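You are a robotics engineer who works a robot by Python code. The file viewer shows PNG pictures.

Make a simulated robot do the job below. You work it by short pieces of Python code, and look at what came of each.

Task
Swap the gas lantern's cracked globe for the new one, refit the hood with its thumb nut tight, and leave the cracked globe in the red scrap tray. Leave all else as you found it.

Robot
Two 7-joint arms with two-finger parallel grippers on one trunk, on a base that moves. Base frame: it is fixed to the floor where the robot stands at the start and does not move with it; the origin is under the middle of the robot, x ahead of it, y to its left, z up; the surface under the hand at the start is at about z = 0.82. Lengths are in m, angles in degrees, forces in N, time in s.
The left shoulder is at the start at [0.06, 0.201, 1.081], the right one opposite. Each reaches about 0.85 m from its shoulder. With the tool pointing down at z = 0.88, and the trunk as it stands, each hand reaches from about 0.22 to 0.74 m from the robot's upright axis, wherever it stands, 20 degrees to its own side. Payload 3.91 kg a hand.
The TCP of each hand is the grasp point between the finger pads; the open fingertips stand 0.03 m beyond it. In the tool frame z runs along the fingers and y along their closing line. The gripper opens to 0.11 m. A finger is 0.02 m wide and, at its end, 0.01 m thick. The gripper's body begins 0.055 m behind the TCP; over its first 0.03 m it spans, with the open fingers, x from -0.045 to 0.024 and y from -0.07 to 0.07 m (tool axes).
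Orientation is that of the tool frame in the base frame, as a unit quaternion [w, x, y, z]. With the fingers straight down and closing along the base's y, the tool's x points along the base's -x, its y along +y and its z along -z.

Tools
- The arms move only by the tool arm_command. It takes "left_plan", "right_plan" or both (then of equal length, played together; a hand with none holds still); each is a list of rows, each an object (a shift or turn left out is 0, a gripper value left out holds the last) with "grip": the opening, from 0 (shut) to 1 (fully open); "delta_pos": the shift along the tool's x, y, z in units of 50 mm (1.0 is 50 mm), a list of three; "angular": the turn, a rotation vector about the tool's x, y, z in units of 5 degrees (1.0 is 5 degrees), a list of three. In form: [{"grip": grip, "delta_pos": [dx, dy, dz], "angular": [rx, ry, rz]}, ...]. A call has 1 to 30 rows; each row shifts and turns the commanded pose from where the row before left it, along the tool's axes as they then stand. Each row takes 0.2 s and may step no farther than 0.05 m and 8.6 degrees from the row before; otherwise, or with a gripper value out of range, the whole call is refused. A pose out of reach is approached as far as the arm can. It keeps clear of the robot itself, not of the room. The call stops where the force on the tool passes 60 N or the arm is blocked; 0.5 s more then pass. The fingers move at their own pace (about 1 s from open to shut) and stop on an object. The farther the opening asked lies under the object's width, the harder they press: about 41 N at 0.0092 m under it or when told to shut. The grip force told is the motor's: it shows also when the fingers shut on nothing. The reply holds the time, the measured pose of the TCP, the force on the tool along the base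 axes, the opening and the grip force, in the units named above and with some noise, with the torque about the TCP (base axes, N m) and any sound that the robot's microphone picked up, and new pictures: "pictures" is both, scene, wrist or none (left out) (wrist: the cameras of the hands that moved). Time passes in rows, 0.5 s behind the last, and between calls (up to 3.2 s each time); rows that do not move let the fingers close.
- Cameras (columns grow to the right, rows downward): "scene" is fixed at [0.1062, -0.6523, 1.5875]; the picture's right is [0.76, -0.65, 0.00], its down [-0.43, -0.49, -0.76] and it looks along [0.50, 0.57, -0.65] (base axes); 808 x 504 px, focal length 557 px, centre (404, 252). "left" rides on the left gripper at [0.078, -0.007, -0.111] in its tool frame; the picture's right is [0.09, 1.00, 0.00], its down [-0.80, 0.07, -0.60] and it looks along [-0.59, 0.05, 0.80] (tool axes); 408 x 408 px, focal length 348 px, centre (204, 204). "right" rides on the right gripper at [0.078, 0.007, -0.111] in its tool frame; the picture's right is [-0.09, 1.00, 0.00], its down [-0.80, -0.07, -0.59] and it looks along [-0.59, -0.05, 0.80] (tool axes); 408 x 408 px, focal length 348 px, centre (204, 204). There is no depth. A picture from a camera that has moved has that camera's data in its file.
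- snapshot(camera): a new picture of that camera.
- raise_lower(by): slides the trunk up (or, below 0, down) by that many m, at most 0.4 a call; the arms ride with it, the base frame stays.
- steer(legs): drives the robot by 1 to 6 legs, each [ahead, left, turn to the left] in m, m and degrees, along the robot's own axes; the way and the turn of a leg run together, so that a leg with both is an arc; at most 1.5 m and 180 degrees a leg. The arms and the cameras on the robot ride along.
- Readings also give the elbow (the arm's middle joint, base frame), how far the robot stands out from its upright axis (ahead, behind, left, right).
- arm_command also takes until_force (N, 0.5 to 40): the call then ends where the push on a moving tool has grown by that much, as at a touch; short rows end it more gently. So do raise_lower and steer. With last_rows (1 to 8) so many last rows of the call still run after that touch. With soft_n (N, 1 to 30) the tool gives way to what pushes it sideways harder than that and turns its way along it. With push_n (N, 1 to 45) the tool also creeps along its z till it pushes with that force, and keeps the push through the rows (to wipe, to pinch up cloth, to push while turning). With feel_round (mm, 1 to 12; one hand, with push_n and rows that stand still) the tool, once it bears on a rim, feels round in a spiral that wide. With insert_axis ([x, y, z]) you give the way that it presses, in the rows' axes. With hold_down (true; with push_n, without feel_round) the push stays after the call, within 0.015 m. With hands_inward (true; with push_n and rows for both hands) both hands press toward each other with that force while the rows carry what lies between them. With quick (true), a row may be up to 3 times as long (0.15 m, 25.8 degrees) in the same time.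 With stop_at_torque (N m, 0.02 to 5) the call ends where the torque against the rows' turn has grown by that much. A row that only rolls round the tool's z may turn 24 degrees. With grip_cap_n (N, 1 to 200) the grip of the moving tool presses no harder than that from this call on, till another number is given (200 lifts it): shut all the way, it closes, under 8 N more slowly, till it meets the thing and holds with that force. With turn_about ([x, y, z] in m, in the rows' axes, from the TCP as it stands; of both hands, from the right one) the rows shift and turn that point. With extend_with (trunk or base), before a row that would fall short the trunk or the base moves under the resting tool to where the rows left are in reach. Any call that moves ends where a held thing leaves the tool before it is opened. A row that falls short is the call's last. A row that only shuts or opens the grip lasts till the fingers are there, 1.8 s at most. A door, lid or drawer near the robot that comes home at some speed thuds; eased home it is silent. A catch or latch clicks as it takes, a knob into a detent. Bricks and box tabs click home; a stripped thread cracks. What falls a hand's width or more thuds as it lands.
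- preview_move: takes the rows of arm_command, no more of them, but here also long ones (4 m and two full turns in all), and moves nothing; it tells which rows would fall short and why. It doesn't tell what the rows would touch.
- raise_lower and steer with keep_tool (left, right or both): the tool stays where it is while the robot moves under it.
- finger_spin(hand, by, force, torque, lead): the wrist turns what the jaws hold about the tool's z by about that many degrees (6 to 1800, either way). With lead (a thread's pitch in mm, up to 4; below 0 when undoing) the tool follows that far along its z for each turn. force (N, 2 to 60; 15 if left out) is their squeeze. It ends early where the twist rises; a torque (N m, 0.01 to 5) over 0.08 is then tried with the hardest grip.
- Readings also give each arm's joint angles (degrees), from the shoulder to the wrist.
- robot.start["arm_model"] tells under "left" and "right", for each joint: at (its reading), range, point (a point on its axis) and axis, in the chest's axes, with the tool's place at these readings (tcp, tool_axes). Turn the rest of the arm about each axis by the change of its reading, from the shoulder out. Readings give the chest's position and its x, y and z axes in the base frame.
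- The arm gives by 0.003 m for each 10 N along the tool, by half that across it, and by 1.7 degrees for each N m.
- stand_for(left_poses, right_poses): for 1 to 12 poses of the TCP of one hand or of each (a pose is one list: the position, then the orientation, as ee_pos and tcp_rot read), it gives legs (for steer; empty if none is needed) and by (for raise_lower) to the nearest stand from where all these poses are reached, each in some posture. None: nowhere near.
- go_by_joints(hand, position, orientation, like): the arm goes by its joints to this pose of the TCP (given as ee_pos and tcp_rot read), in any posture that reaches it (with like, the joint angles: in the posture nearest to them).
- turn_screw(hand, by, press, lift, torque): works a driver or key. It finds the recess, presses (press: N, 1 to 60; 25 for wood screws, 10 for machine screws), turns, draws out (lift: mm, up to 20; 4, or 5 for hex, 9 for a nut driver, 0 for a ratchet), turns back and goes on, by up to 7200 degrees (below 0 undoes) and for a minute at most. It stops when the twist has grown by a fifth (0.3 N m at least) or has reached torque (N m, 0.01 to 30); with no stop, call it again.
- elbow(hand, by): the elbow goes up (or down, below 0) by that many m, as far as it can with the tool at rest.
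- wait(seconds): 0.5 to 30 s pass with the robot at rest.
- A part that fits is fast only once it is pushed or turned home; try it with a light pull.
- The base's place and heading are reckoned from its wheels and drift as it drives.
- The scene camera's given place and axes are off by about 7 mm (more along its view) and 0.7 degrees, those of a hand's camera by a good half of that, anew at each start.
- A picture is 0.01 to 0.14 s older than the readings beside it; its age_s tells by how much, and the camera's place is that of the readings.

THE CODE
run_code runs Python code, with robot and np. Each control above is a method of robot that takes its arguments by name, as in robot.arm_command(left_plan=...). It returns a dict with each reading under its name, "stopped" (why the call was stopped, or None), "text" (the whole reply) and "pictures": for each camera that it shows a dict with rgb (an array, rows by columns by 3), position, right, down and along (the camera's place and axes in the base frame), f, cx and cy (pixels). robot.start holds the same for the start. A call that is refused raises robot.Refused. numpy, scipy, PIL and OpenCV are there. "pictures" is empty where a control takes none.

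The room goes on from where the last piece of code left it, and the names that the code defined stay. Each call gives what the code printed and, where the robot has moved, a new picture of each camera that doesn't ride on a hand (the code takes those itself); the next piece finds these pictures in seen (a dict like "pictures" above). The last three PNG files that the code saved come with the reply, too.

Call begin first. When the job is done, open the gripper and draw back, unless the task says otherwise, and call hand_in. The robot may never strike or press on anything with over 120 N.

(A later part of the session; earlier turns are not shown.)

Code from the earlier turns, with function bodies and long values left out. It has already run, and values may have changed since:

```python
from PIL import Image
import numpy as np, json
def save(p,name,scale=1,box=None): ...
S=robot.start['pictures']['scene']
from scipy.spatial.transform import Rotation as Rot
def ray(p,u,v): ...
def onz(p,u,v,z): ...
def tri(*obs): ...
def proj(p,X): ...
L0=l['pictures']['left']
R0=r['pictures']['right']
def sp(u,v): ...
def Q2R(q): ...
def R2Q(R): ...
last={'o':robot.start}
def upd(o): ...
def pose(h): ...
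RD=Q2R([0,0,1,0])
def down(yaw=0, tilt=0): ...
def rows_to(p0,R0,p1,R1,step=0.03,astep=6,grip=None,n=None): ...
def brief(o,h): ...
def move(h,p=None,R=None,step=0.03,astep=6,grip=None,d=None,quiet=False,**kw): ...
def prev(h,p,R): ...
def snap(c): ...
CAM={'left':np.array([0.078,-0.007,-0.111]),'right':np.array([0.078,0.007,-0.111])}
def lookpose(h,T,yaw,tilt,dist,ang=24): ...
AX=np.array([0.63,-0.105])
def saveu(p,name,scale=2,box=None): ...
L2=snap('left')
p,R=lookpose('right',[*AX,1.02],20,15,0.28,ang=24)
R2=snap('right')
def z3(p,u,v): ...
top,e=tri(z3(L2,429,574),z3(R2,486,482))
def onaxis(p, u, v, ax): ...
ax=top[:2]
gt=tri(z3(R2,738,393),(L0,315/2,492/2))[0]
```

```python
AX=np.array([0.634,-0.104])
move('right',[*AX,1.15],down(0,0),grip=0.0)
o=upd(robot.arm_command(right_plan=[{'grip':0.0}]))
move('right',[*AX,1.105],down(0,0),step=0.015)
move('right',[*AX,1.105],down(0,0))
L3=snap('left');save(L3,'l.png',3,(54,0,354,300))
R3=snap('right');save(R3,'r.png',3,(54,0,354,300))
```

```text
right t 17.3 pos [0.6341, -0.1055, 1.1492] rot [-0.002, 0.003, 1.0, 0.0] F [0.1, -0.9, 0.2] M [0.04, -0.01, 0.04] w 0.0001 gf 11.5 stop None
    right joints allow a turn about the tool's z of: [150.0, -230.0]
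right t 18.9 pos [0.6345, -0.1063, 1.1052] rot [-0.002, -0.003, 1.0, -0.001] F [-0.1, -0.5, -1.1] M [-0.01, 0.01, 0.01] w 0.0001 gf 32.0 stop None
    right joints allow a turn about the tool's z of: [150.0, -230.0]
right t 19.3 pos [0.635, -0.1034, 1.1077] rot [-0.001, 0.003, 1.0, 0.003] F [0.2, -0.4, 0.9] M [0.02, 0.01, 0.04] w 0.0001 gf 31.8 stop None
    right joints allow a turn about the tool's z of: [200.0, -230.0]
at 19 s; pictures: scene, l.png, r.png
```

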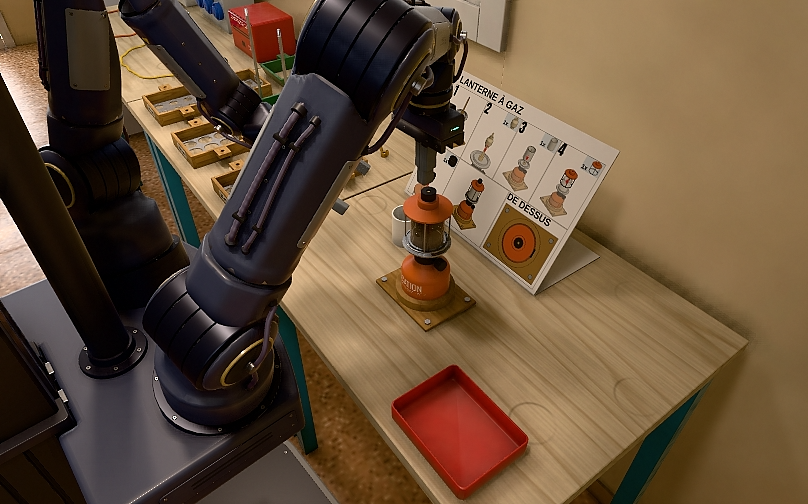

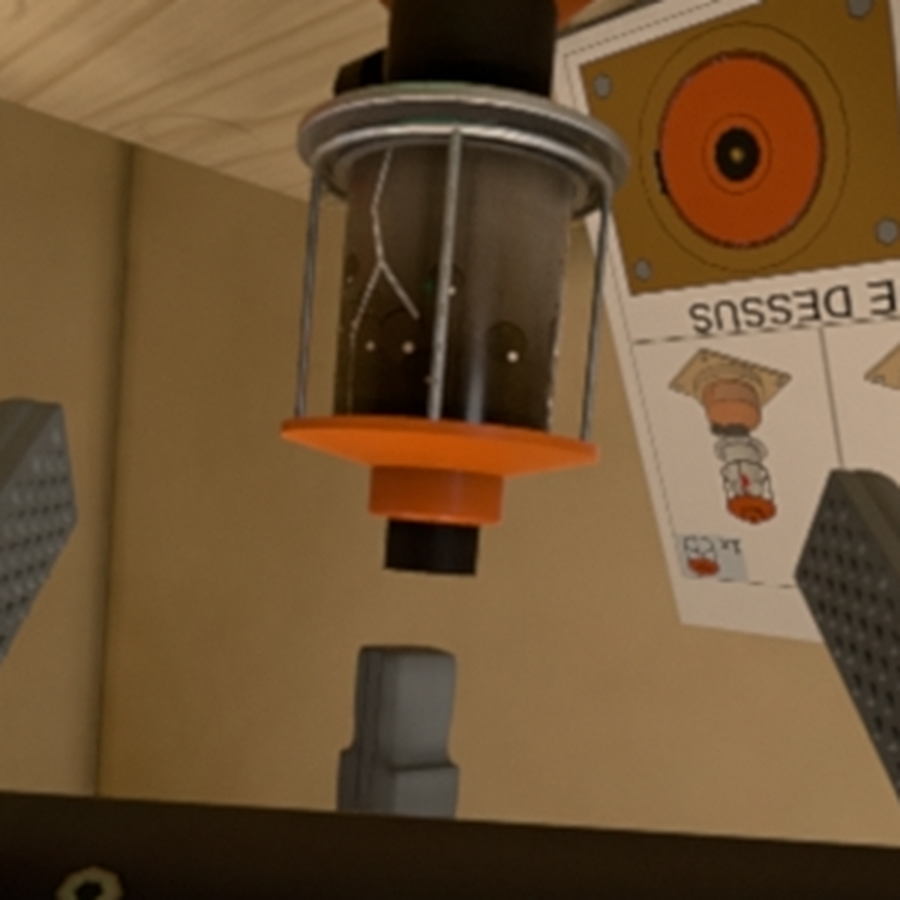

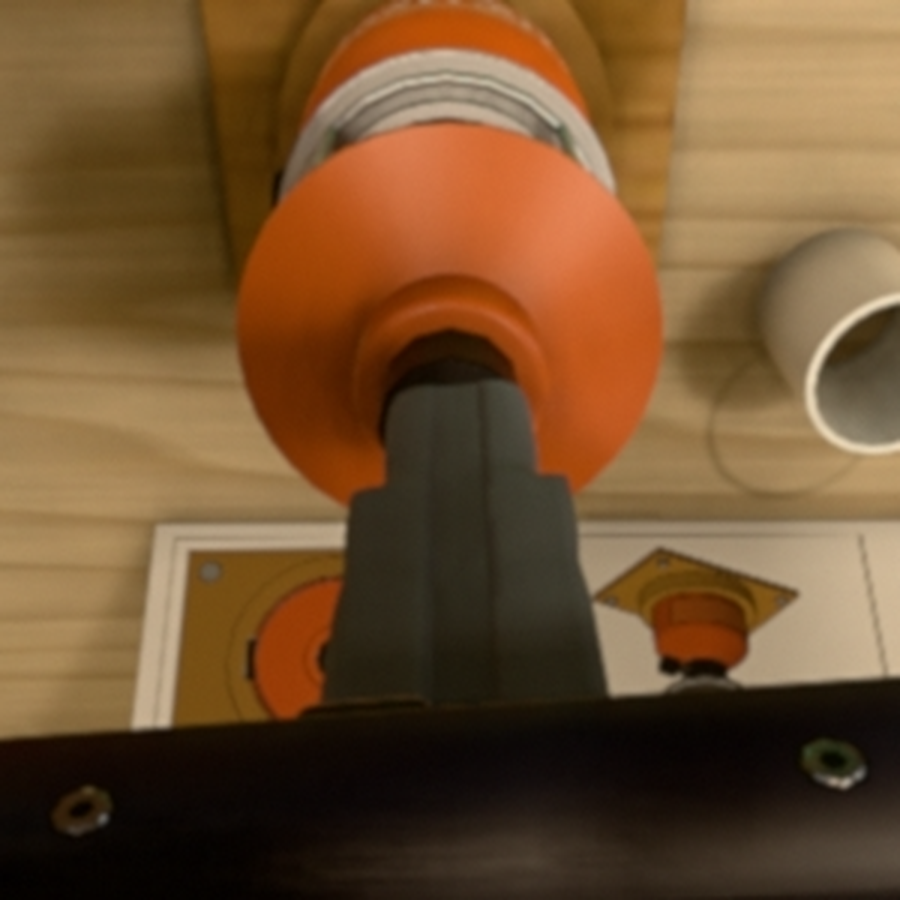

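```python
print(last['o']['text'])
for i in range(3):
    o=upd(robot.wait(seconds=0.7)); brief(o,'right'); print(o['right_joint angles'],o['chest position'])
for i in range(2):
    o=upd(robot.arm_command(right_plan=[{'delta_pos':[0,0,0]}]*3)); brief(o,'right'); print(o['right_joint angles'],o['chest position'])
```

```text
time_s: 19.3
left_ee_pos: [0.5539, 0.0122, 1.0557]
left_tcp_rot: [0.429, 0.405, 0.775, -0.225]
left_wrist_force: [-0.5, -0.7, 0.0]
left_moment: [0.02, -0.01, -0.01]
left_grip_width: 0.1098
left_gripper_force: 0.0
left_joint angles: [-62.4, 32.6, -56.1, 137.5, 116.6, 47.6, -147.8]
left_elbow: [0.307, 0.1462, 1.4415]
right_ee_pos: [0.635, -0.1034, 1.1077]
right_tcp_rot: [-0.001, 0.003, 1.0, 0.003]
right_wrist_force: [0.2, -0.4, 0.9]
right_moment: [0.02, 0.01, 0.04]
right_grip_width: 0.0001
right_gripper_force: 31.8
right_joint angles: [-8.4, 29.6, 18.1, 90.0, -28.1, 72.6, 36.2]
right_elbow: [0.3909, -0.2763, 1.4075]
right joints allow a turn about the tool's z of: [200.0, -230.0]
trunk travel left (down, up): [-0.564, 0.026]
robot x, y, heading: [0.1639, 0.0013, -0.4]
stands out: [0.52, 0.287, 0.295, 0.354]
chest position: [0.1665, -0.0006, 1.1195]
chest axes: [[1.0, -0.0016, -0.0016], [0.0016, 1.0, 0.0002], [0.0016, -0.0002, 1.0]]
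right t 20.0 pos [0.6351, -0.1033, 1.1076] rot [-0.001, 0.002, 1.0, 0.003] F [-0.2, -0.7, 0.7] M [-0.04, 0.0, -0.02] w 0.0001 gf 31.8 stop None
[-8.4, 29.6, 18.1, 89.9, -28.1, 72.6, 36.2] [0.1666, -0.0006, 1.1195]
right t 20.7 pos [0.6351, -0.1033, 1.1076] rot [-0.001, 0.002, 1.0, 0.003] F [0.3, -0.2, 0.4] M [-0.06, 0.01, 0.01] w 0.0001 gf 31.7 stop None
[-8.4, 29.6, 18.1, 89.9, -28.1, 72.6, 36.2] [0.1666, -0.0006, 1.1195]
right t 21.4 pos [0.6351, -0.1033, 1.1076] rot [0.0, 0.002, 1.0, 0.003] F [0.3, -0.1, -0.1] M [-0.02, 0.01, -0.01] w 0.0001 gf 31.9 stop None
[-8.4, 29.6, 18.1, 89.9, -28.1, 72.6, 36.2] [0.1666, -0.0006, 1.1195]
right t 22.1 pos [0.6351, -0.1033, 1.1076] rot [-0.001, 0.002, 1.0, 0.004] F [0.4, 0.2, -0.8] M [-0.03, -0.04, 0.0] w 0.0001 gf 31.7 stop None
    right joints allow a turn about the tool's z of: [200.0, -230.0]
[-8.4, 29.6, 18.1, 89.9, -28.1, 72.6, 36.2] [0.1666, -0.0006, 1.1195]
right t 22.8 pos [0.6351, -0.1033, 1.1076] rot [-0.001, 0.002, 1.0, 0.004] F [-0.1, 0.3, -0.8] M [-0.01, -0.03, 0.0] w 0.0001 gf 31.7 stop None
    right joints allow a turn about the tool's z of: [200.0, -230.0]
[-8.4, 29.6, 18.1, 89.9, -28.1, 72.6, 36.2] [0.1666, -0.0006, 1.1195]
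at 23 s; pictures: scene
```

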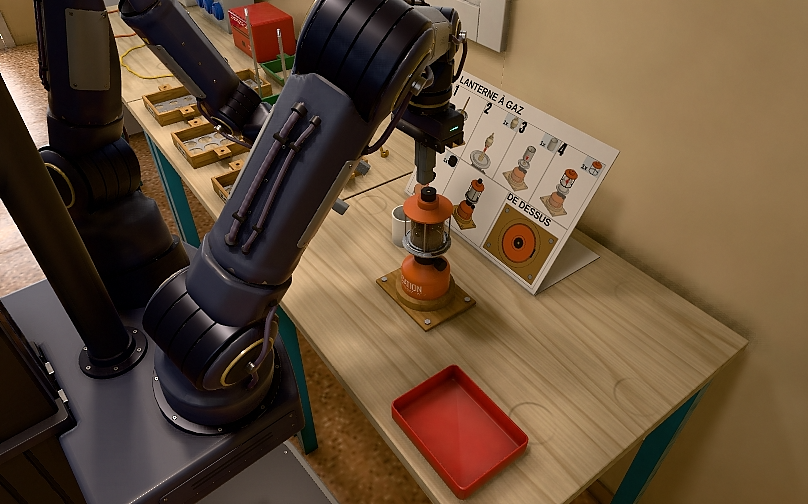

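```python
def rel(h,d=(0,0,0),rv=(0,0,0),n=1,grip=None,quiet=False,**kw):
    # d, rv (degrees) in base axes
    p0,R0=pose(h)
    rows=rows_to(p0,R0,p0+np.array(d,float),Rot.from_rotvec(np.radians(rv))*R0,n=n,grip=grip)
    o=upd(robot.arm_command(**{h+'_plan':rows},**kw))
    if not quiet: brief(o,h)
    return o
for d in [(0.002,0,0),(0.002,0,0),(0.001,0,0),(0.001,0,0),(0,-0.001,0),(0,0,0.003),(0,0,-0.003),(0,0,-0.003)]:
    p0,_=pose('right');o=rel('right',d,quiet=True);p1,Rr=pose('right');print(d,(p1-p0)*1000,p1,np.degrees((Rr*RD.inv()).as_rotvec()),o['right_joint angles'])
L3=snap('left');save(L3,'l.png',3,(54,0,354,300))
R3=snap('right');save(R3,'r.png',3,(54,0,354,300))
```

```text
(0.002, 0, 0) [ 0.4  0.9 -1.2] [ 0.6355 -0.1024  1.1064] [ 0.3438  0.1146 -0.2292] [-8.5, 30.0, 18.0, 89.6, -28.2, 72.6, 36.1]
(0.002, 0, 0) [ 2.8 -0.8 -1.1] [ 0.6383 -0.1032  1.1053] [ 0.3438  0.     -0.2292] [-8.5, 30.3, 18.0, 89.0, -28.2, 72.8, 35.9]
(0.001, 0, 0) [-0.2 -0.1  0.1] [ 0.6381 -0.1033  1.1054] [ 0.3438  0.     -0.1146] [-8.5, 30.3, 18.0, 89.0, -28.2, 72.8, 35.9]
(0.001, 0, 0) [ 1.1  2.5 -0.6] [ 0.6392 -0.1008  1.1048] [ 0.4584 -0.1146 -0.3438] [-8.4, 30.5, 17.9, 88.8, -28.3, 72.8, 35.9]
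(0, -0.001, 0) [0.  0.1 0.1] [ 0.6392 -0.1007  1.1049] [ 0.4584 -0.1146 -0.3438] [-8.5, 30.5, 17.9, 88.8, -28.3, 72.9, 35.8]
(0, 0, 0.003) [-1.1 -2.   4.9] [ 0.6381 -0.1027  1.1098] [ 0.4584 -0.1146 -0.3438] [-8.5, 30.1, 18.0, 88.5, -28.1, 73.3, 35.7]
(0, 0, -0.003) [ 0.4  0.5 -3. ] [ 0.6385 -0.1022  1.1068] [ 0.4584  0.     -0.2292] [-8.5, 30.4, 17.9, 88.8, -28.2, 72.9, 35.8]
(0, 0, -0.003) [ 1.3 -0.3 -3.8] [ 0.6398 -0.1025  1.103 ] [ 0.4584  0.     -0.2292] [-8.4, 30.6, 17.8, 89.0, -28.3, 72.5, 35.9]
at 27 s; pictures: scene, l.png, r.png
```

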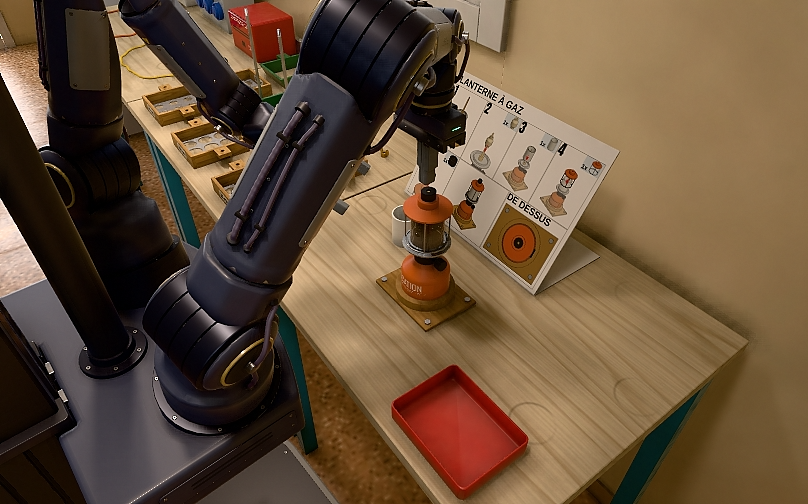

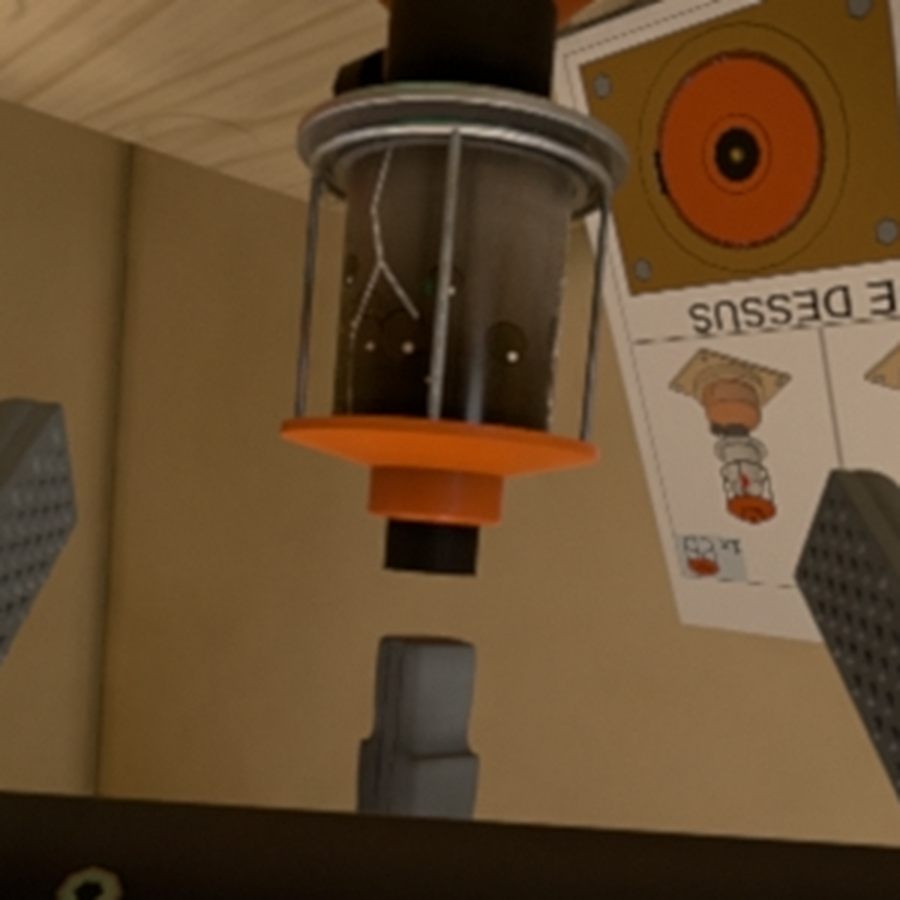

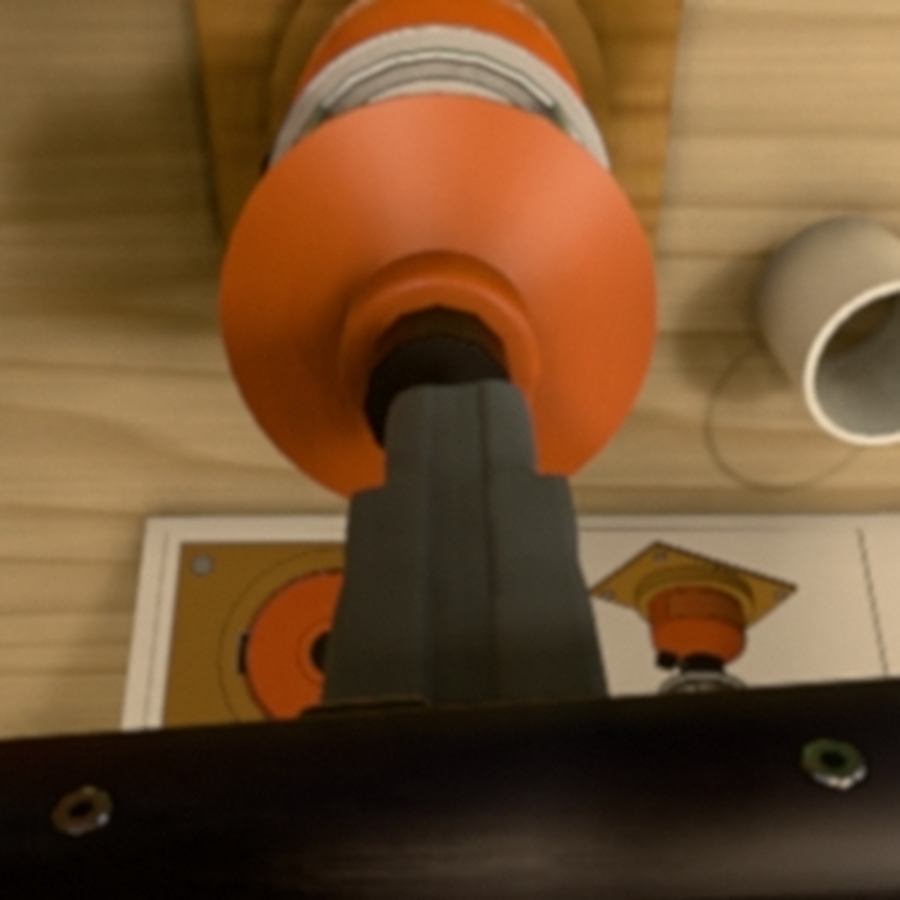

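```python
import cv2
from scipy.optimize import least_squares
AM=robot.start['arm_model']
def fk(h,o=None):
    o=o or last['o'];m=AM[h];q=np.array(o[h+'_joint angles'])-np.array(m['at'])
    p=np.array(m['tcp']);A=np.array(m['tool_axes']).T
    for i in range(6,-1,-1):
        ax=np.array(m['axis'][i]);ax=ax/np.linalg.norm(ax);Rj=Rot.from_rotvec(ax*np.radians(q[i]));pt=np.array(m['point'][i])
        p=pt+Rj.apply(p-pt);A=Rj.as_matrix()@A
    C=np.array(o['chest axes']).T
    return np.array(o['chest position'])+C@p,Rot.from_matrix(C@A)
p,Rr=fk('right');print(p,np.degrees((Rr*RD.inv()).as_rotvec()),pose('right')[0])
P,RR=pose('right')
for zz in [0.03,0.045,0.08,0.15]:
    print(zz,(proj(R3,P+RR.apply([0,0,zz]))-[54,0])*3,(proj(R3,P+RR.apply([0.01,0,zz]))-[54,0])*3)
# hood rim fit
def fitcirc(p,pts,z=None,r=None,x0=None):
    def res(x):
        zz=z if z is not None else x[2]; rr=r if r is not None else x[2]
        return [np.linalg.norm(onz(p,u,v,zz)[:2]-x[:2])-rr for u,v in pts]
    s=least_squares(res,x0); return s.x,np.std(s.fun)
rim=[(221,300),(657,300),(440,96),(300,140),(580,135),(250,405),(630,400),(345,493),(570,472)]
rim=[(54+u/3,v/3) for u,v in rim]
print(fitcirc(R3,rim,z=1.026,x0=[0.64,-0.105,0.04]))
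print(R3['position'],P)
```

```text
[ 0.6375 -0.103   1.1041] [ 0.3215 -0.0881 -0.255 ] [ 0.6398 -0.1025  1.103 ]
0.03 [449.7857 479.369 ] [443.8035 420.2034]
0.045 [449.8976 434.5829] [444.3527 378.1058]
0.08 [450.1062 351.0271] [445.3694 300.1667]
0.15 [450.3864 238.8416] [446.7187 196.7347]
(array([ 0.634 , -0.1033,  0.0402]), np.float64(0.0004028833815289352))
[ 0.5611 -0.0959  1.2139] [ 0.6398 -0.1025  1.103 ]
at 27 s; pictures: none, as the robot has not moved
```

```python
def state(h):
    p,R=pose(h);p2,R2=fk(h)
    print('  meas',p,np.degrees((R*RD.inv()).as_rotvec()).round(2),'fk',p2,np.degrees((R2*RD.inv()).as_rotvec()).round(2))
rel('right',(0.0015,-0.003,0),(-0.35,0,0.2));state('right')
rel('right',(0,0,-0.02),n=20,until_force=2.5);state('right')
o=upd(robot.wait(seconds=0.6));brief(o,'right');state('right')
L4=snap('left');save(L4,'l.png',3,(54,0,354,300))
R4=snap('right');save(R4,'r.png',3,(54,0,354,300))
```

```text
right t 27.3 pos [0.6408, -0.1058, 1.1019] rot [0.004, 0.002, 1.0, 0.0] F [-0.2, 0.3, 0.1] M [-0.03, -0.01, 0.0] w 0.0001 gf 32.0 stop None
    right joints allow a turn about the tool's z of: [200.0, -230.0]
  meas [ 0.6408 -0.1058  1.1019] [ 0.   -0.46 -0.23] fk [ 0.6385 -0.1058  1.1032] [ 0.03 -0.41 -0.24]
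right t 31.6 pos [0.641, -0.1058, 1.087] rot [0.003, 0.002, 1.0, 0.0] F [0.1, 0.5, 0.0] M [0.01, 0.02, -0.03] w 0.0001 gf 31.5 stop stopped in row 19 (right hand): the force on the tool changed by as much as was asked; the commanded pose now lies on the row's line, as far along as the tool got
    right joints allow a turn about the tool's z of: [200.0, -230.0] | stopped in row 19 (right hand): the force on the tool changed by as much as was asked; the commanded pose now lies on the row's line, as far along as the tool got
  meas [ 0.641  -0.1058  1.087 ] [ 0.   -0.34 -0.23] fk [ 0.638  -0.1064  1.0882] [-0.07 -0.42 -0.22]
right t 32.2 pos [0.6409, -0.1057, 1.0871] rot [0.004, 0.001, 1.0, 0.0] F [0.2, -0.9, 0.0] M [-0.01, 0.03, -0.01] w 0.0001 gf 31.3 stop None
  meas [ 0.6409 -0.1057  1.0871] [ 0.   -0.46 -0.11] fk [ 0.638  -0.1064  1.0882] [-0.07 -0.42 -0.21]
at 32 s; pictures: scene, l.png, r.png
```

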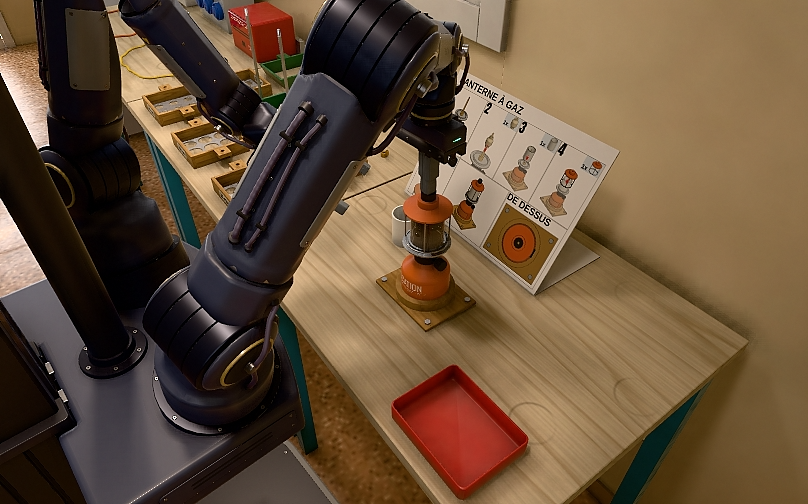

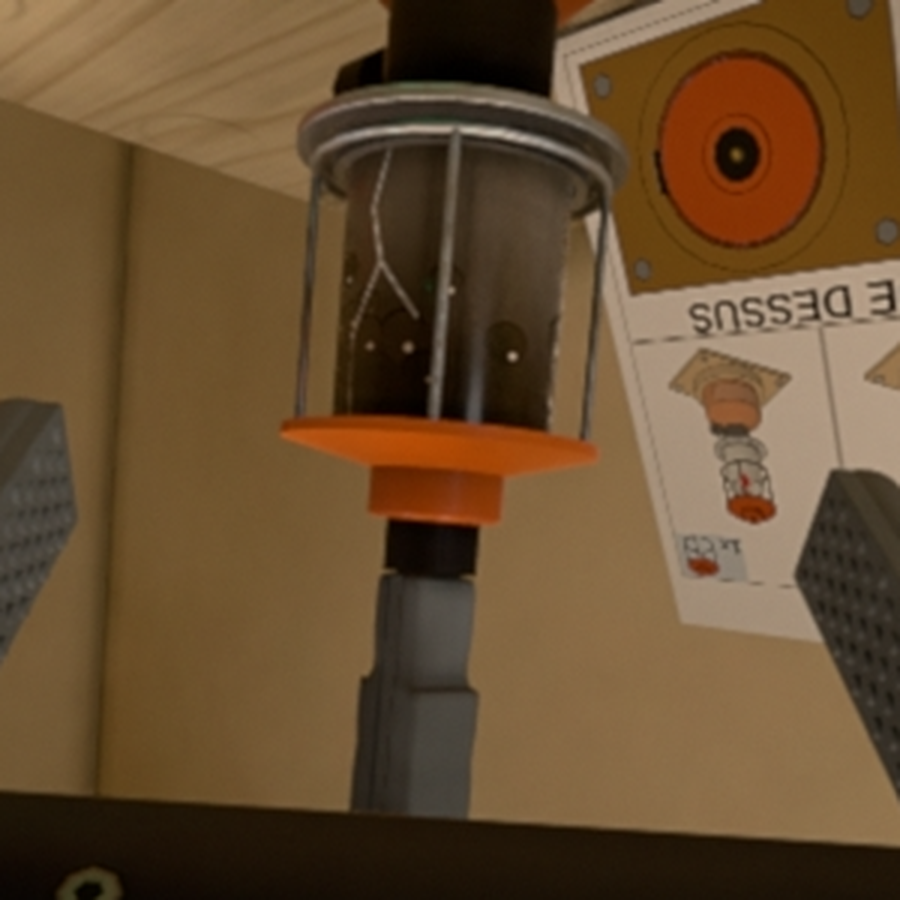

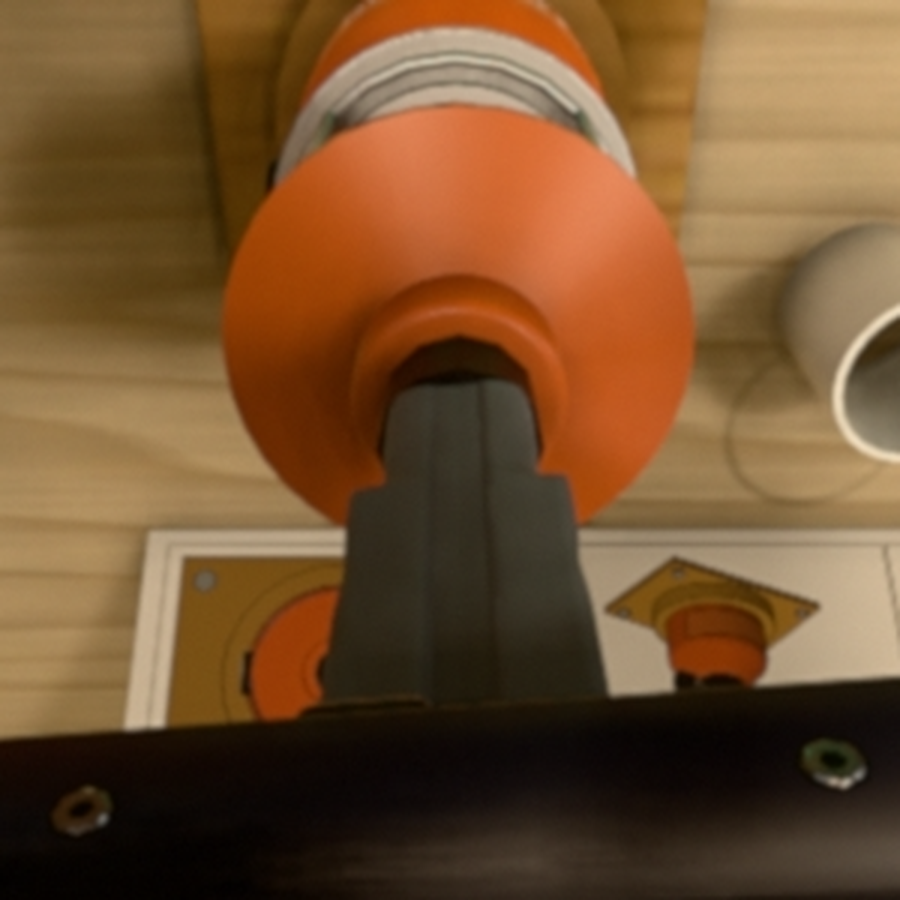

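```python
def grip(h,g,hold=2,**kw):
    o=upd(robot.arm_command(**{h+'_plan':[{'grip':g}]+[{'grip':g}]*hold},**kw)); brief(o,h); return o
def force(h,s=1.0):
    o=upd(robot.wait(seconds=s)); print('  F',o[h+'_wrist_force'],'M',o[h+'_moment'],'w',o[h+'_grip_width'],'gf',o[h+'_gripper_force']); return np.array(o[h+'_wrist_force'])
rel('right',(0.0008,0,0.005),(0,0.3,0.15),n=2)
grip('right',0.36)
rel('right',(0,0,-0.016),n=8,until_force=4);state('right')
force('right')
L4=snap('left');save(L4,'l.png',3,(54,0,354,300))
R4=snap('right');save(R4,'r.png',3,(54,0,354,300))
```

```text
right t 32.8 pos [0.6419, -0.1054, 1.0927] rot [0.0, -0.002, 1.0, -0.003] F [0.0, -0.2, -0.1] M [0.0, 0.0, 0.01] w 0.0001 gf 32.0 stop None
    right joints allow a turn about the tool's z of: [200.0, -230.0]
right t 34.2 pos [0.6418, -0.1055, 1.092] rot [-0.001, -0.003, 1.0, -0.002] F [0.0, 0.2, 1.3] M [-0.01, -0.01, -0.01] w 0.0403 gf 0.0 stop None
    right joints allow a turn about the tool's z of: [200.0, -230.0]
right t 36.1 pos [0.6405, -0.1058, 1.0762] rot [0.0, -0.003, 1.0, -0.003] F [0.8, -0.2, -0.3] M [-0.01, -0.04, 0.0] w 0.0403 gf 0.0 stop None
    right joints allow a turn about the tool's z of: [200.0, -230.0]
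  meas [ 0.6405 -0.1058  1.0762] [-0.34  0.    0.34] fk [ 0.6391 -0.1051  1.0768] [-0.35  0.04  0.42]
  F [0.0, 0.5, 0.1] M [0.02, 0.0, 0.02] w 0.0403 gf 0.0
at 37 s; pictures: scene, l.png, r.png
```

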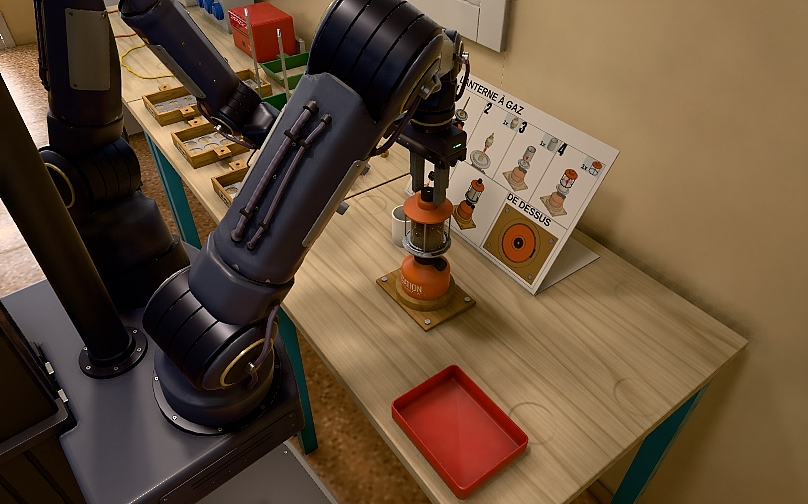

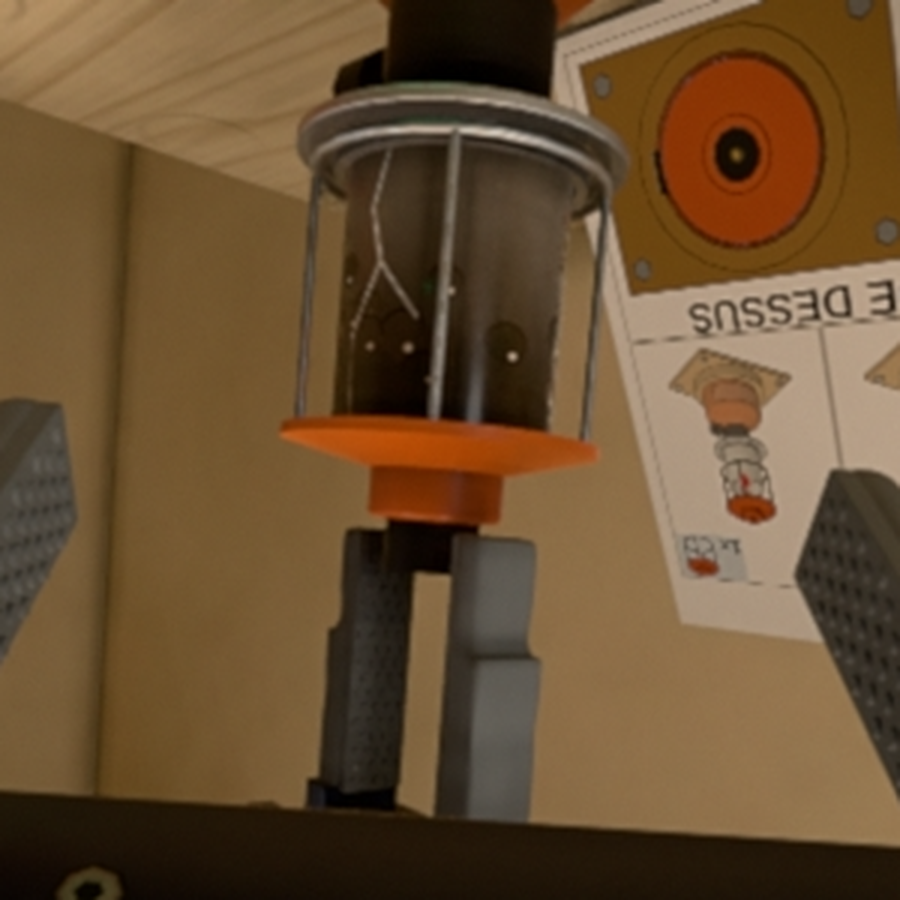

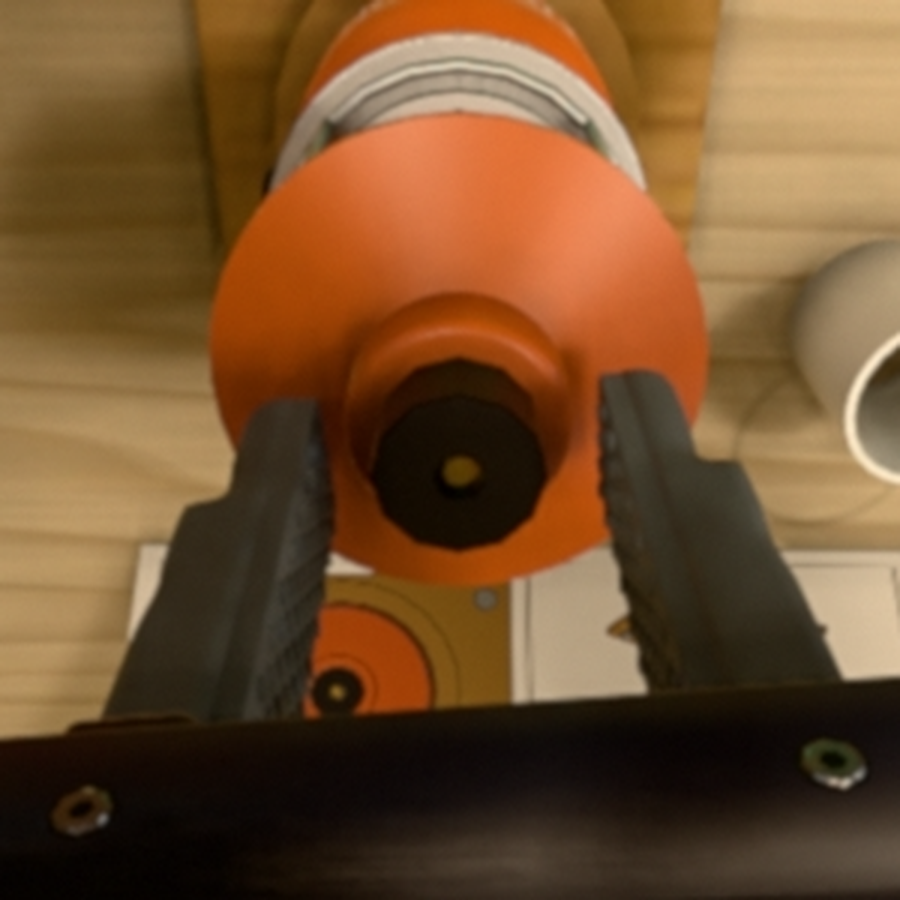

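```python
Rnut0=R4; Lnut0=L4
grip('right',0.0,hold=4,grip_cap_n=15); force('right',1.5); state('right')
Ra=snap('right');save(Ra,'r0.png',4,(104,50,304,250))
grip('right',0.36)
rel('right',rv=(0,0,90),n=12);state('right')
Rb=snap('right')
grip('right',0.0,hold=4); force('right',1.5); state('right')
Rc=snap('right');save(Rc,'r1.png',4,(104,50,304,250))
L5=snap('left');save(L5,'l.png',3,(54,0,354,300))
```

```text
right t 39.5 pos [0.6415, -0.1057, 1.0775] rot [0.0, -0.003, 1.0, 0.0] F [1.2, -3.5, 1.0] M [0.01, 0.0, 0.03] w 0.0251 gf 12.0 stop None
    right joints allow a turn about the tool's z of: [200.0, -230.0]
  F [1.5, -1.7, 1.1] M [-0.05, 0.02, 0.04] w 0.0251 gf 12.1
  meas [ 0.6415 -0.1057  1.0775] [0.   0.11 0.46] fk [ 0.6394 -0.1063  1.0772] [-0.08 -0.05  0.33]
right t 42.2 pos [0.6413, -0.1054, 1.075] rot [-0.001, -0.004, 1.0, 0.0] F [0.2, 0.6, 0.1] M [0.04, 0.0, -0.01] w 0.0391 gf 0.1 stop None
    right joints allow a turn about the tool's z of: [200.0, -230.0]
right t 45.0 pos [0.6424, -0.1057, 1.0756] rot [0.001, 0.709, -0.706, 0.004] F [0.6, 0.3, 0.0] M [-0.04, 0.01, -0.02] w 0.0391 gf 0.0 stop None
    right joints allow a turn about the tool's z of: [290.0, -140.0]
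  meas [ 0.6424 -0.1057  1.0756] [-0.51  0.13 90.24] fk [ 0.6409 -0.1068  1.0766] [-0.54  0.17 90.2 ]
right t 47.4 pos [0.6419, -0.106, 1.0757] rot [0.004, 0.709, -0.705, 0.002] F [-2.4, -2.1, 0.2] M [-0.03, -0.03, 0.01] w 0.0254 gf 12.0 stop None
    right joints allow a turn about the tool's z of: [290.0, -140.0]
  F [-1.8, -1.3, -0.1] M [-0.03, -0.04, 0.04] w 0.0254 gf 12.4
  meas [ 0.6419 -0.106   1.0757] [-0.25  0.51 90.32] fk [ 0.6404 -0.107   1.0768] [-0.29  0.38 90.35]
at 49 s; pictures: scene, r0.png, r1.png, l.png
```

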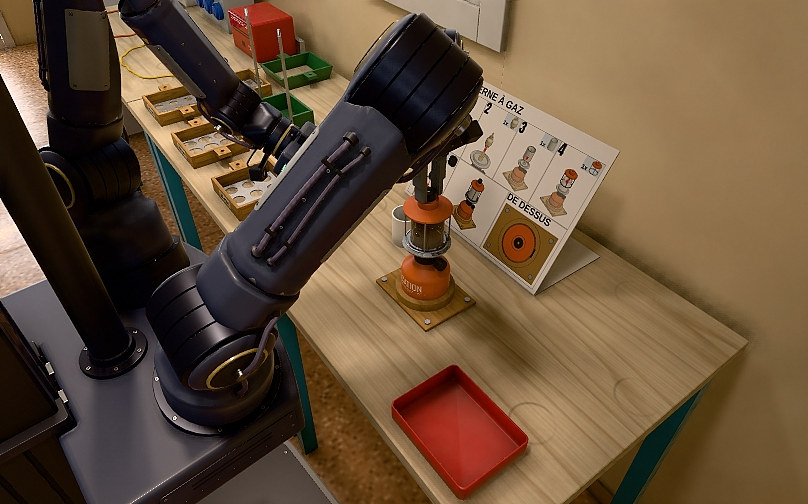

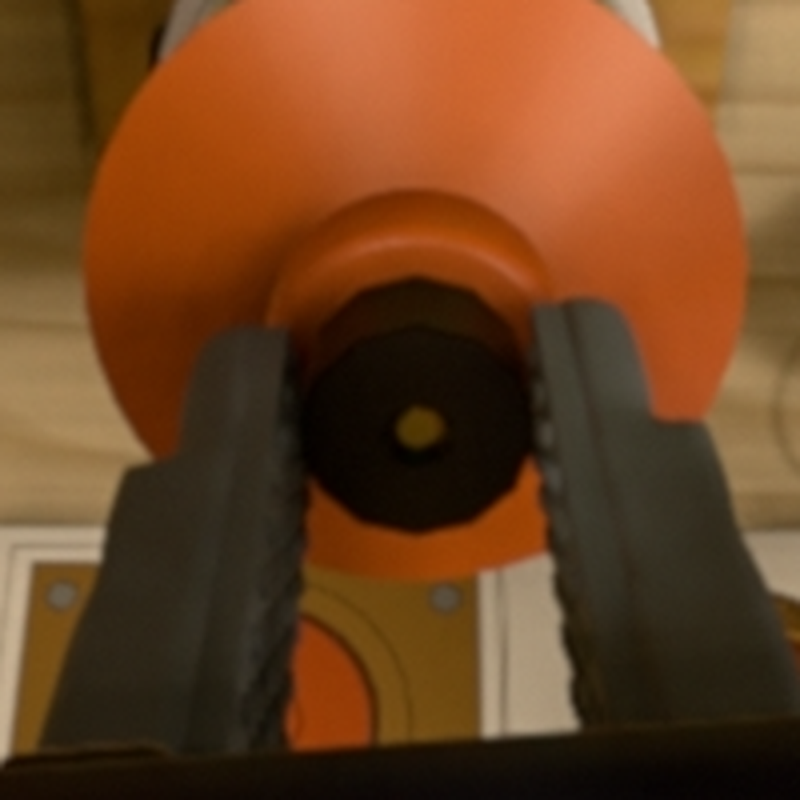

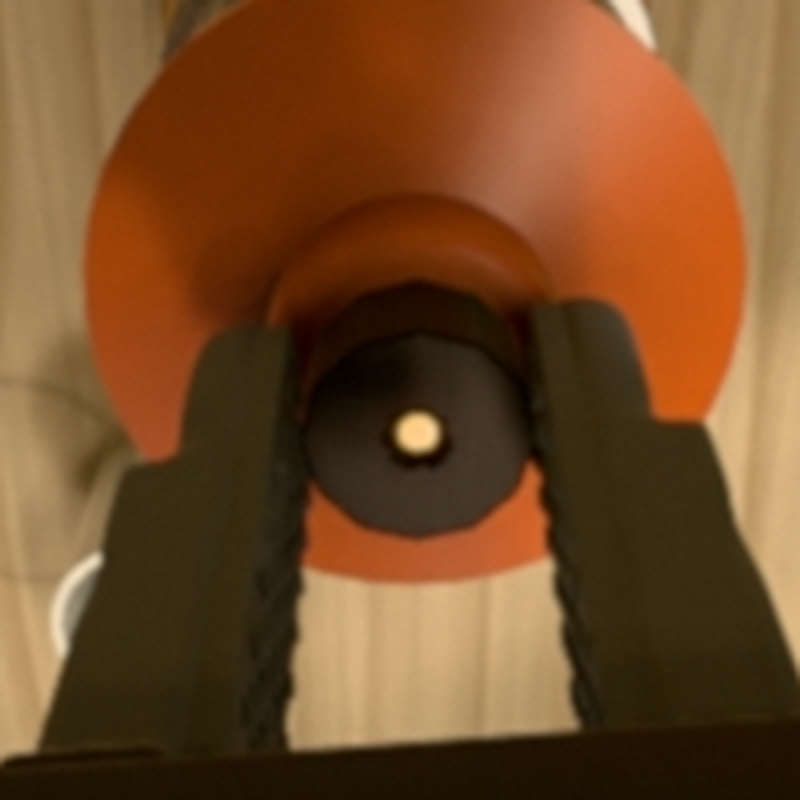

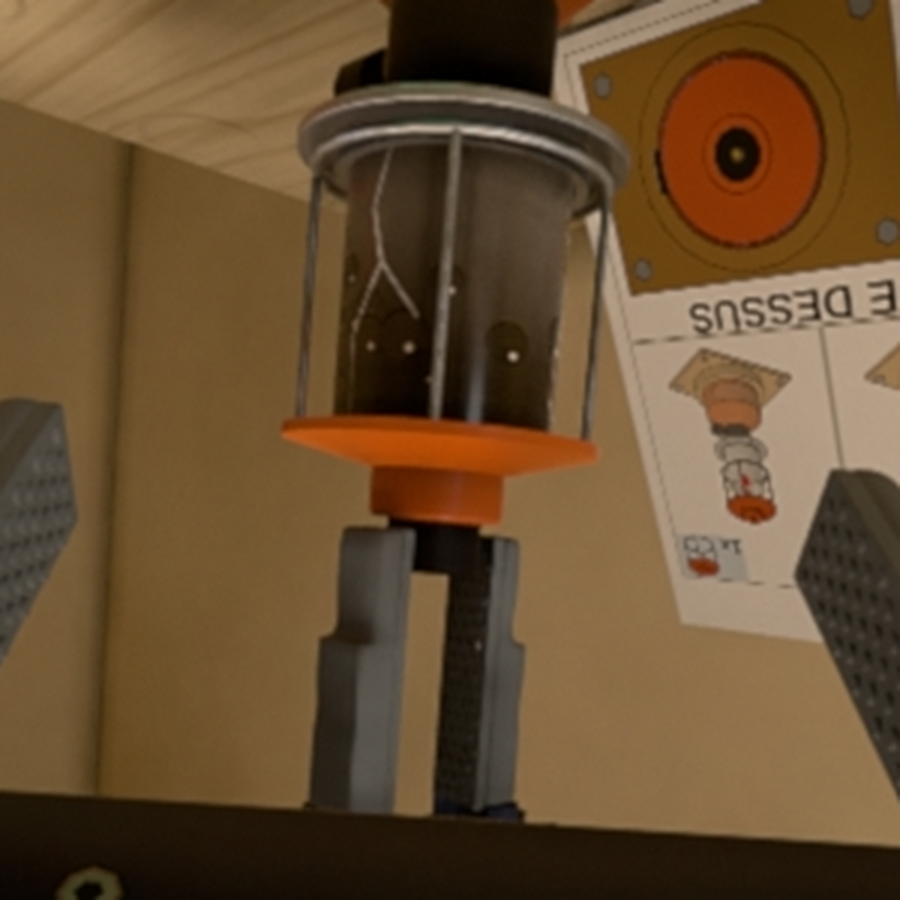

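```python
grip('right',0.36)
rel('right',(-0.0005,-0.0003,0),rv=(0,0,-105),n=14);state('right')
grip('right',0.0,hold=4,grip_cap_n=40); force('right',1.5); state('right')
for i in range(10):
    o=upd(robot.arm_command(right_plan=[{'angular':[0,0,-(0.5 if i<6 else 2)/5]},{},{},{}]))
    print(i,o['right_moment'],o['right_wrist_force'],o['right_joint angles'][6],o['right_grip_width'],o['stopped'])
Rc=snap('right');save(Rc,'r1.png',4,(104,50,304,250))
```

```text
right t 50.1 pos [0.6423, -0.1056, 1.076] rot [0.004, 0.709, -0.705, 0.002] F [-0.9, -0.7, 0.2] M [0.04, 0.0, 0.0] w 0.0394 gf 0.0 stop None
    right joints allow a turn about the tool's z of: [290.0, -140.0]
right t 53.3 pos [0.6427, -0.1052, 1.0759] rot [-0.003, 0.13, 0.991, 0.003] F [0.9, -0.2, 0.2] M [-0.01, -0.01, 0.02] w 0.0394 gf 0.3 stop None
    right joints allow a turn about the tool's z of: [180.0, -240.0]
  meas [ 0.6427 -0.1052  1.0759] [  0.34   0.34 -14.95] fk [ 0.6414 -0.1041  1.0773] [  0.33   0.38 -14.83]
right t 54.9 pos [0.6422, -0.1062, 1.0752] rot [-0.004, 0.13, 0.991, 0.002] F [-1.9, -0.5, -0.2] M [-0.05, 0.02, -0.02] w 0.0242 gf 41.1 stop None
    right joints allow a turn about the tool's z of: [180.0, -240.0]
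  F [-1.6, -1.5, 0.1] M [-0.07, 0.01, -0.02] w 0.0242 gf 40.6
  meas [ 0.6422 -0.1062  1.0752] [  0.23   0.46 -14.95] fk [ 0.6408 -0.1055  1.0757] [  0.21   0.59 -14.93]
0 [-0.22, 0.1, -0.21] [-1.3, -0.4, 2.1] 49.1 0.0242 None
1 [-0.02, 0.04, -0.41] [-1.5, -2.1, -0.8] 48.9 0.0242 None
2 [-0.22, 0.12, -0.39] [-2.2, 0.9, -0.3] 48.5 0.0243 None
3 [-0.05, 0.03, -0.45] [-2.1, -1.7, -0.3] 48.1 0.0243 None
4 [-0.07, 0.08, -0.41] [-0.3, -1.3, 0.2] 47.7 0.0243 None
5 [0.02, 0.02, -0.43] [-2.3, -2.5, 0.4] 47.1 0.0247 None
6 [-0.07, 0.08, -0.35] [-1.7, -1.4, 0.3] 45.2 0.0245 None
7 [-0.16, 0.04, -0.39] [-3.0, -2.4, -0.6] 43.5 0.0246 None
8 [-0.18, 0.04, -0.3] [1.4, -0.3, -1.7] 41.3 0.0246 None
9 [0.01, 0.04, -0.26] [-1.3, -1.9, -3.0] 39.4 0.0246 None
at 66 s; pictures: scene, r1.png
```

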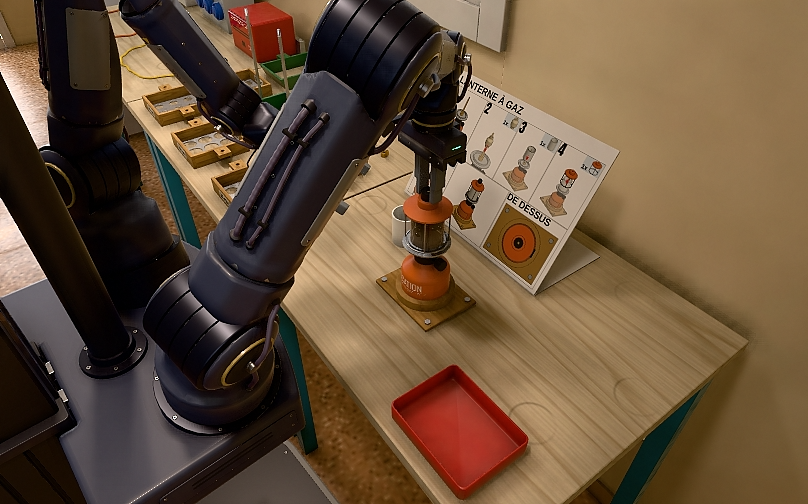

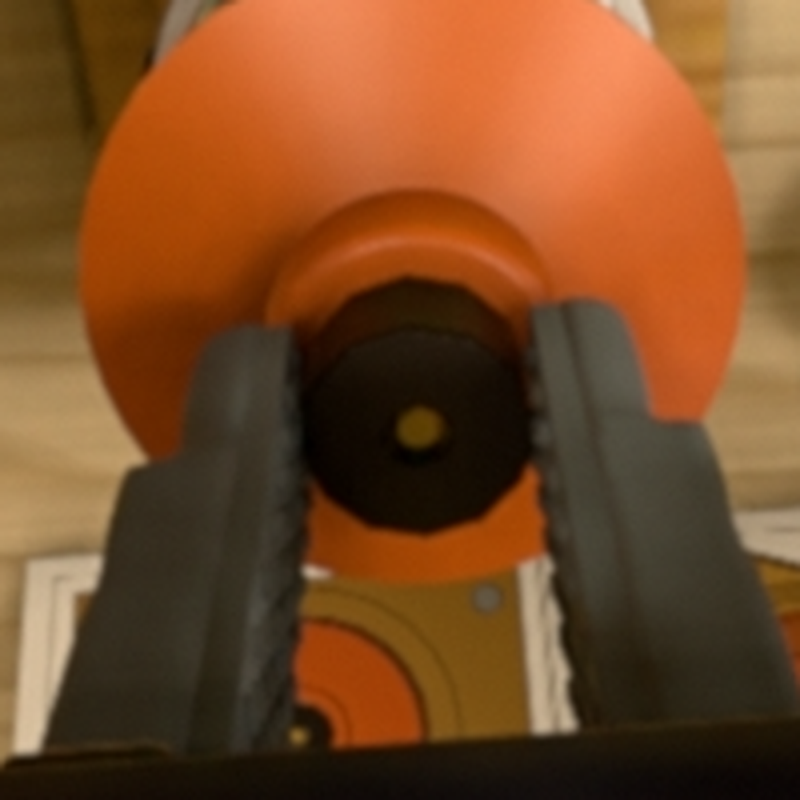

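```python
grip('right',0.33,grip_cap_n=200)
rel('right',(-0.0003,-0.0003,-0.001),rv=(-0.2,-0.4,-11),n=3);state('right')
La=snap('left');save(La,'l.png',3,(54,0,354,300))
o=upd(robot.finger_spin(hand='right',by=-50,force=60,torque=1.0,lead=-1.0)); print(o['text']);state('right')
Rc=snap('right');save(Rc,'r1.png',4,(104,50,304,250))
Lb=snap('left');save(Lb,'l1.png',3,(54,0,354,300))
```

```text
right t 67.9 pos [0.6417, -0.1063, 1.076] rot [-0.003, 0.033, 0.999, 0.004] F [-0.4, 0.3, -0.4] M [0.01, 0.0, -0.01] w 0.0365 gf 0.1 stop None
    right joints allow a turn about the tool's z of: [190.0, -230.0]
right t 68.9 pos [0.6428, -0.1059, 1.0751] rot [0.003, 0.131, 0.991, 0.003] F [-0.1, 0.2, 0.3] M [-0.05, -0.02, -0.01] w 0.0365 gf 0.0 stop None
    right joints allow a turn about the tool's z of: [180.0, -240.0]
  meas [ 0.6428 -0.1059  1.0751] [  0.34  -0.34 -15.06] fk [ 0.6411 -0.1055  1.0759] [  0.36  -0.32 -15.06]
time_s: 74.1
left_ee_pos: [0.5568, 0.0131, 1.0556]
left_tcp_rot: [0.429, 0.405, 0.775, -0.225]
left_wrist_force: [-0.2, -0.6, -0.2]
left_mean force: [-0.15, -0.08, 0.0]
left_moment: [-0.03, 0.0, 0.01]
left_grip_width: 0.1098
left_gripper_force: 0.0
left_joint angles: [-62.3, 32.7, -56.1, 137.5, 116.6, 47.7, -147.9]
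left_elbow: [0.3109, 0.1495, 1.4422]
right_ee_pos: [0.6429, -0.1063, 1.0751]
right_tcp_rot: [0.001, -0.301, 0.954, 0.004]
right_wrist_force: [0.2, -1.2, -0.2]
right_mean force: [0.06, 0.09, -0.24]
right_moment: [0.0, -0.04, -0.03]
right_grip_width: 0.0382
right_gripper_force: 0.0
right_joint angles: [-7.4, 32.4, 16.7, 91.5, -29.4, 68.0, 0.8]
right_elbow: [0.4038, -0.2787, 1.3961]
trunk travel left (down, up): [-0.564, 0.026]
robot x, y, heading: [0.1639, 0.0013, -0.4]
stands out: [0.528, 0.287, 0.295, 0.351]
chest position: [0.1682, 0.0005, 1.1201]
chest axes: [[1.0, -0.0016, -0.0017], [0.0016, 1.0, 0.0003], [0.0017, -0.0003, 1.0]]
fingers rolled: -50.0
strokes: 1
  meas [ 0.6429 -0.1063  1.0751] [ 0.47 -0.12 35.02] fk [ 0.6409 -0.1052  1.0758] [ 0.32 -0.18 35.1 ]
at 74 s; pictures: scene, l.png, r1.png, l1.png
```

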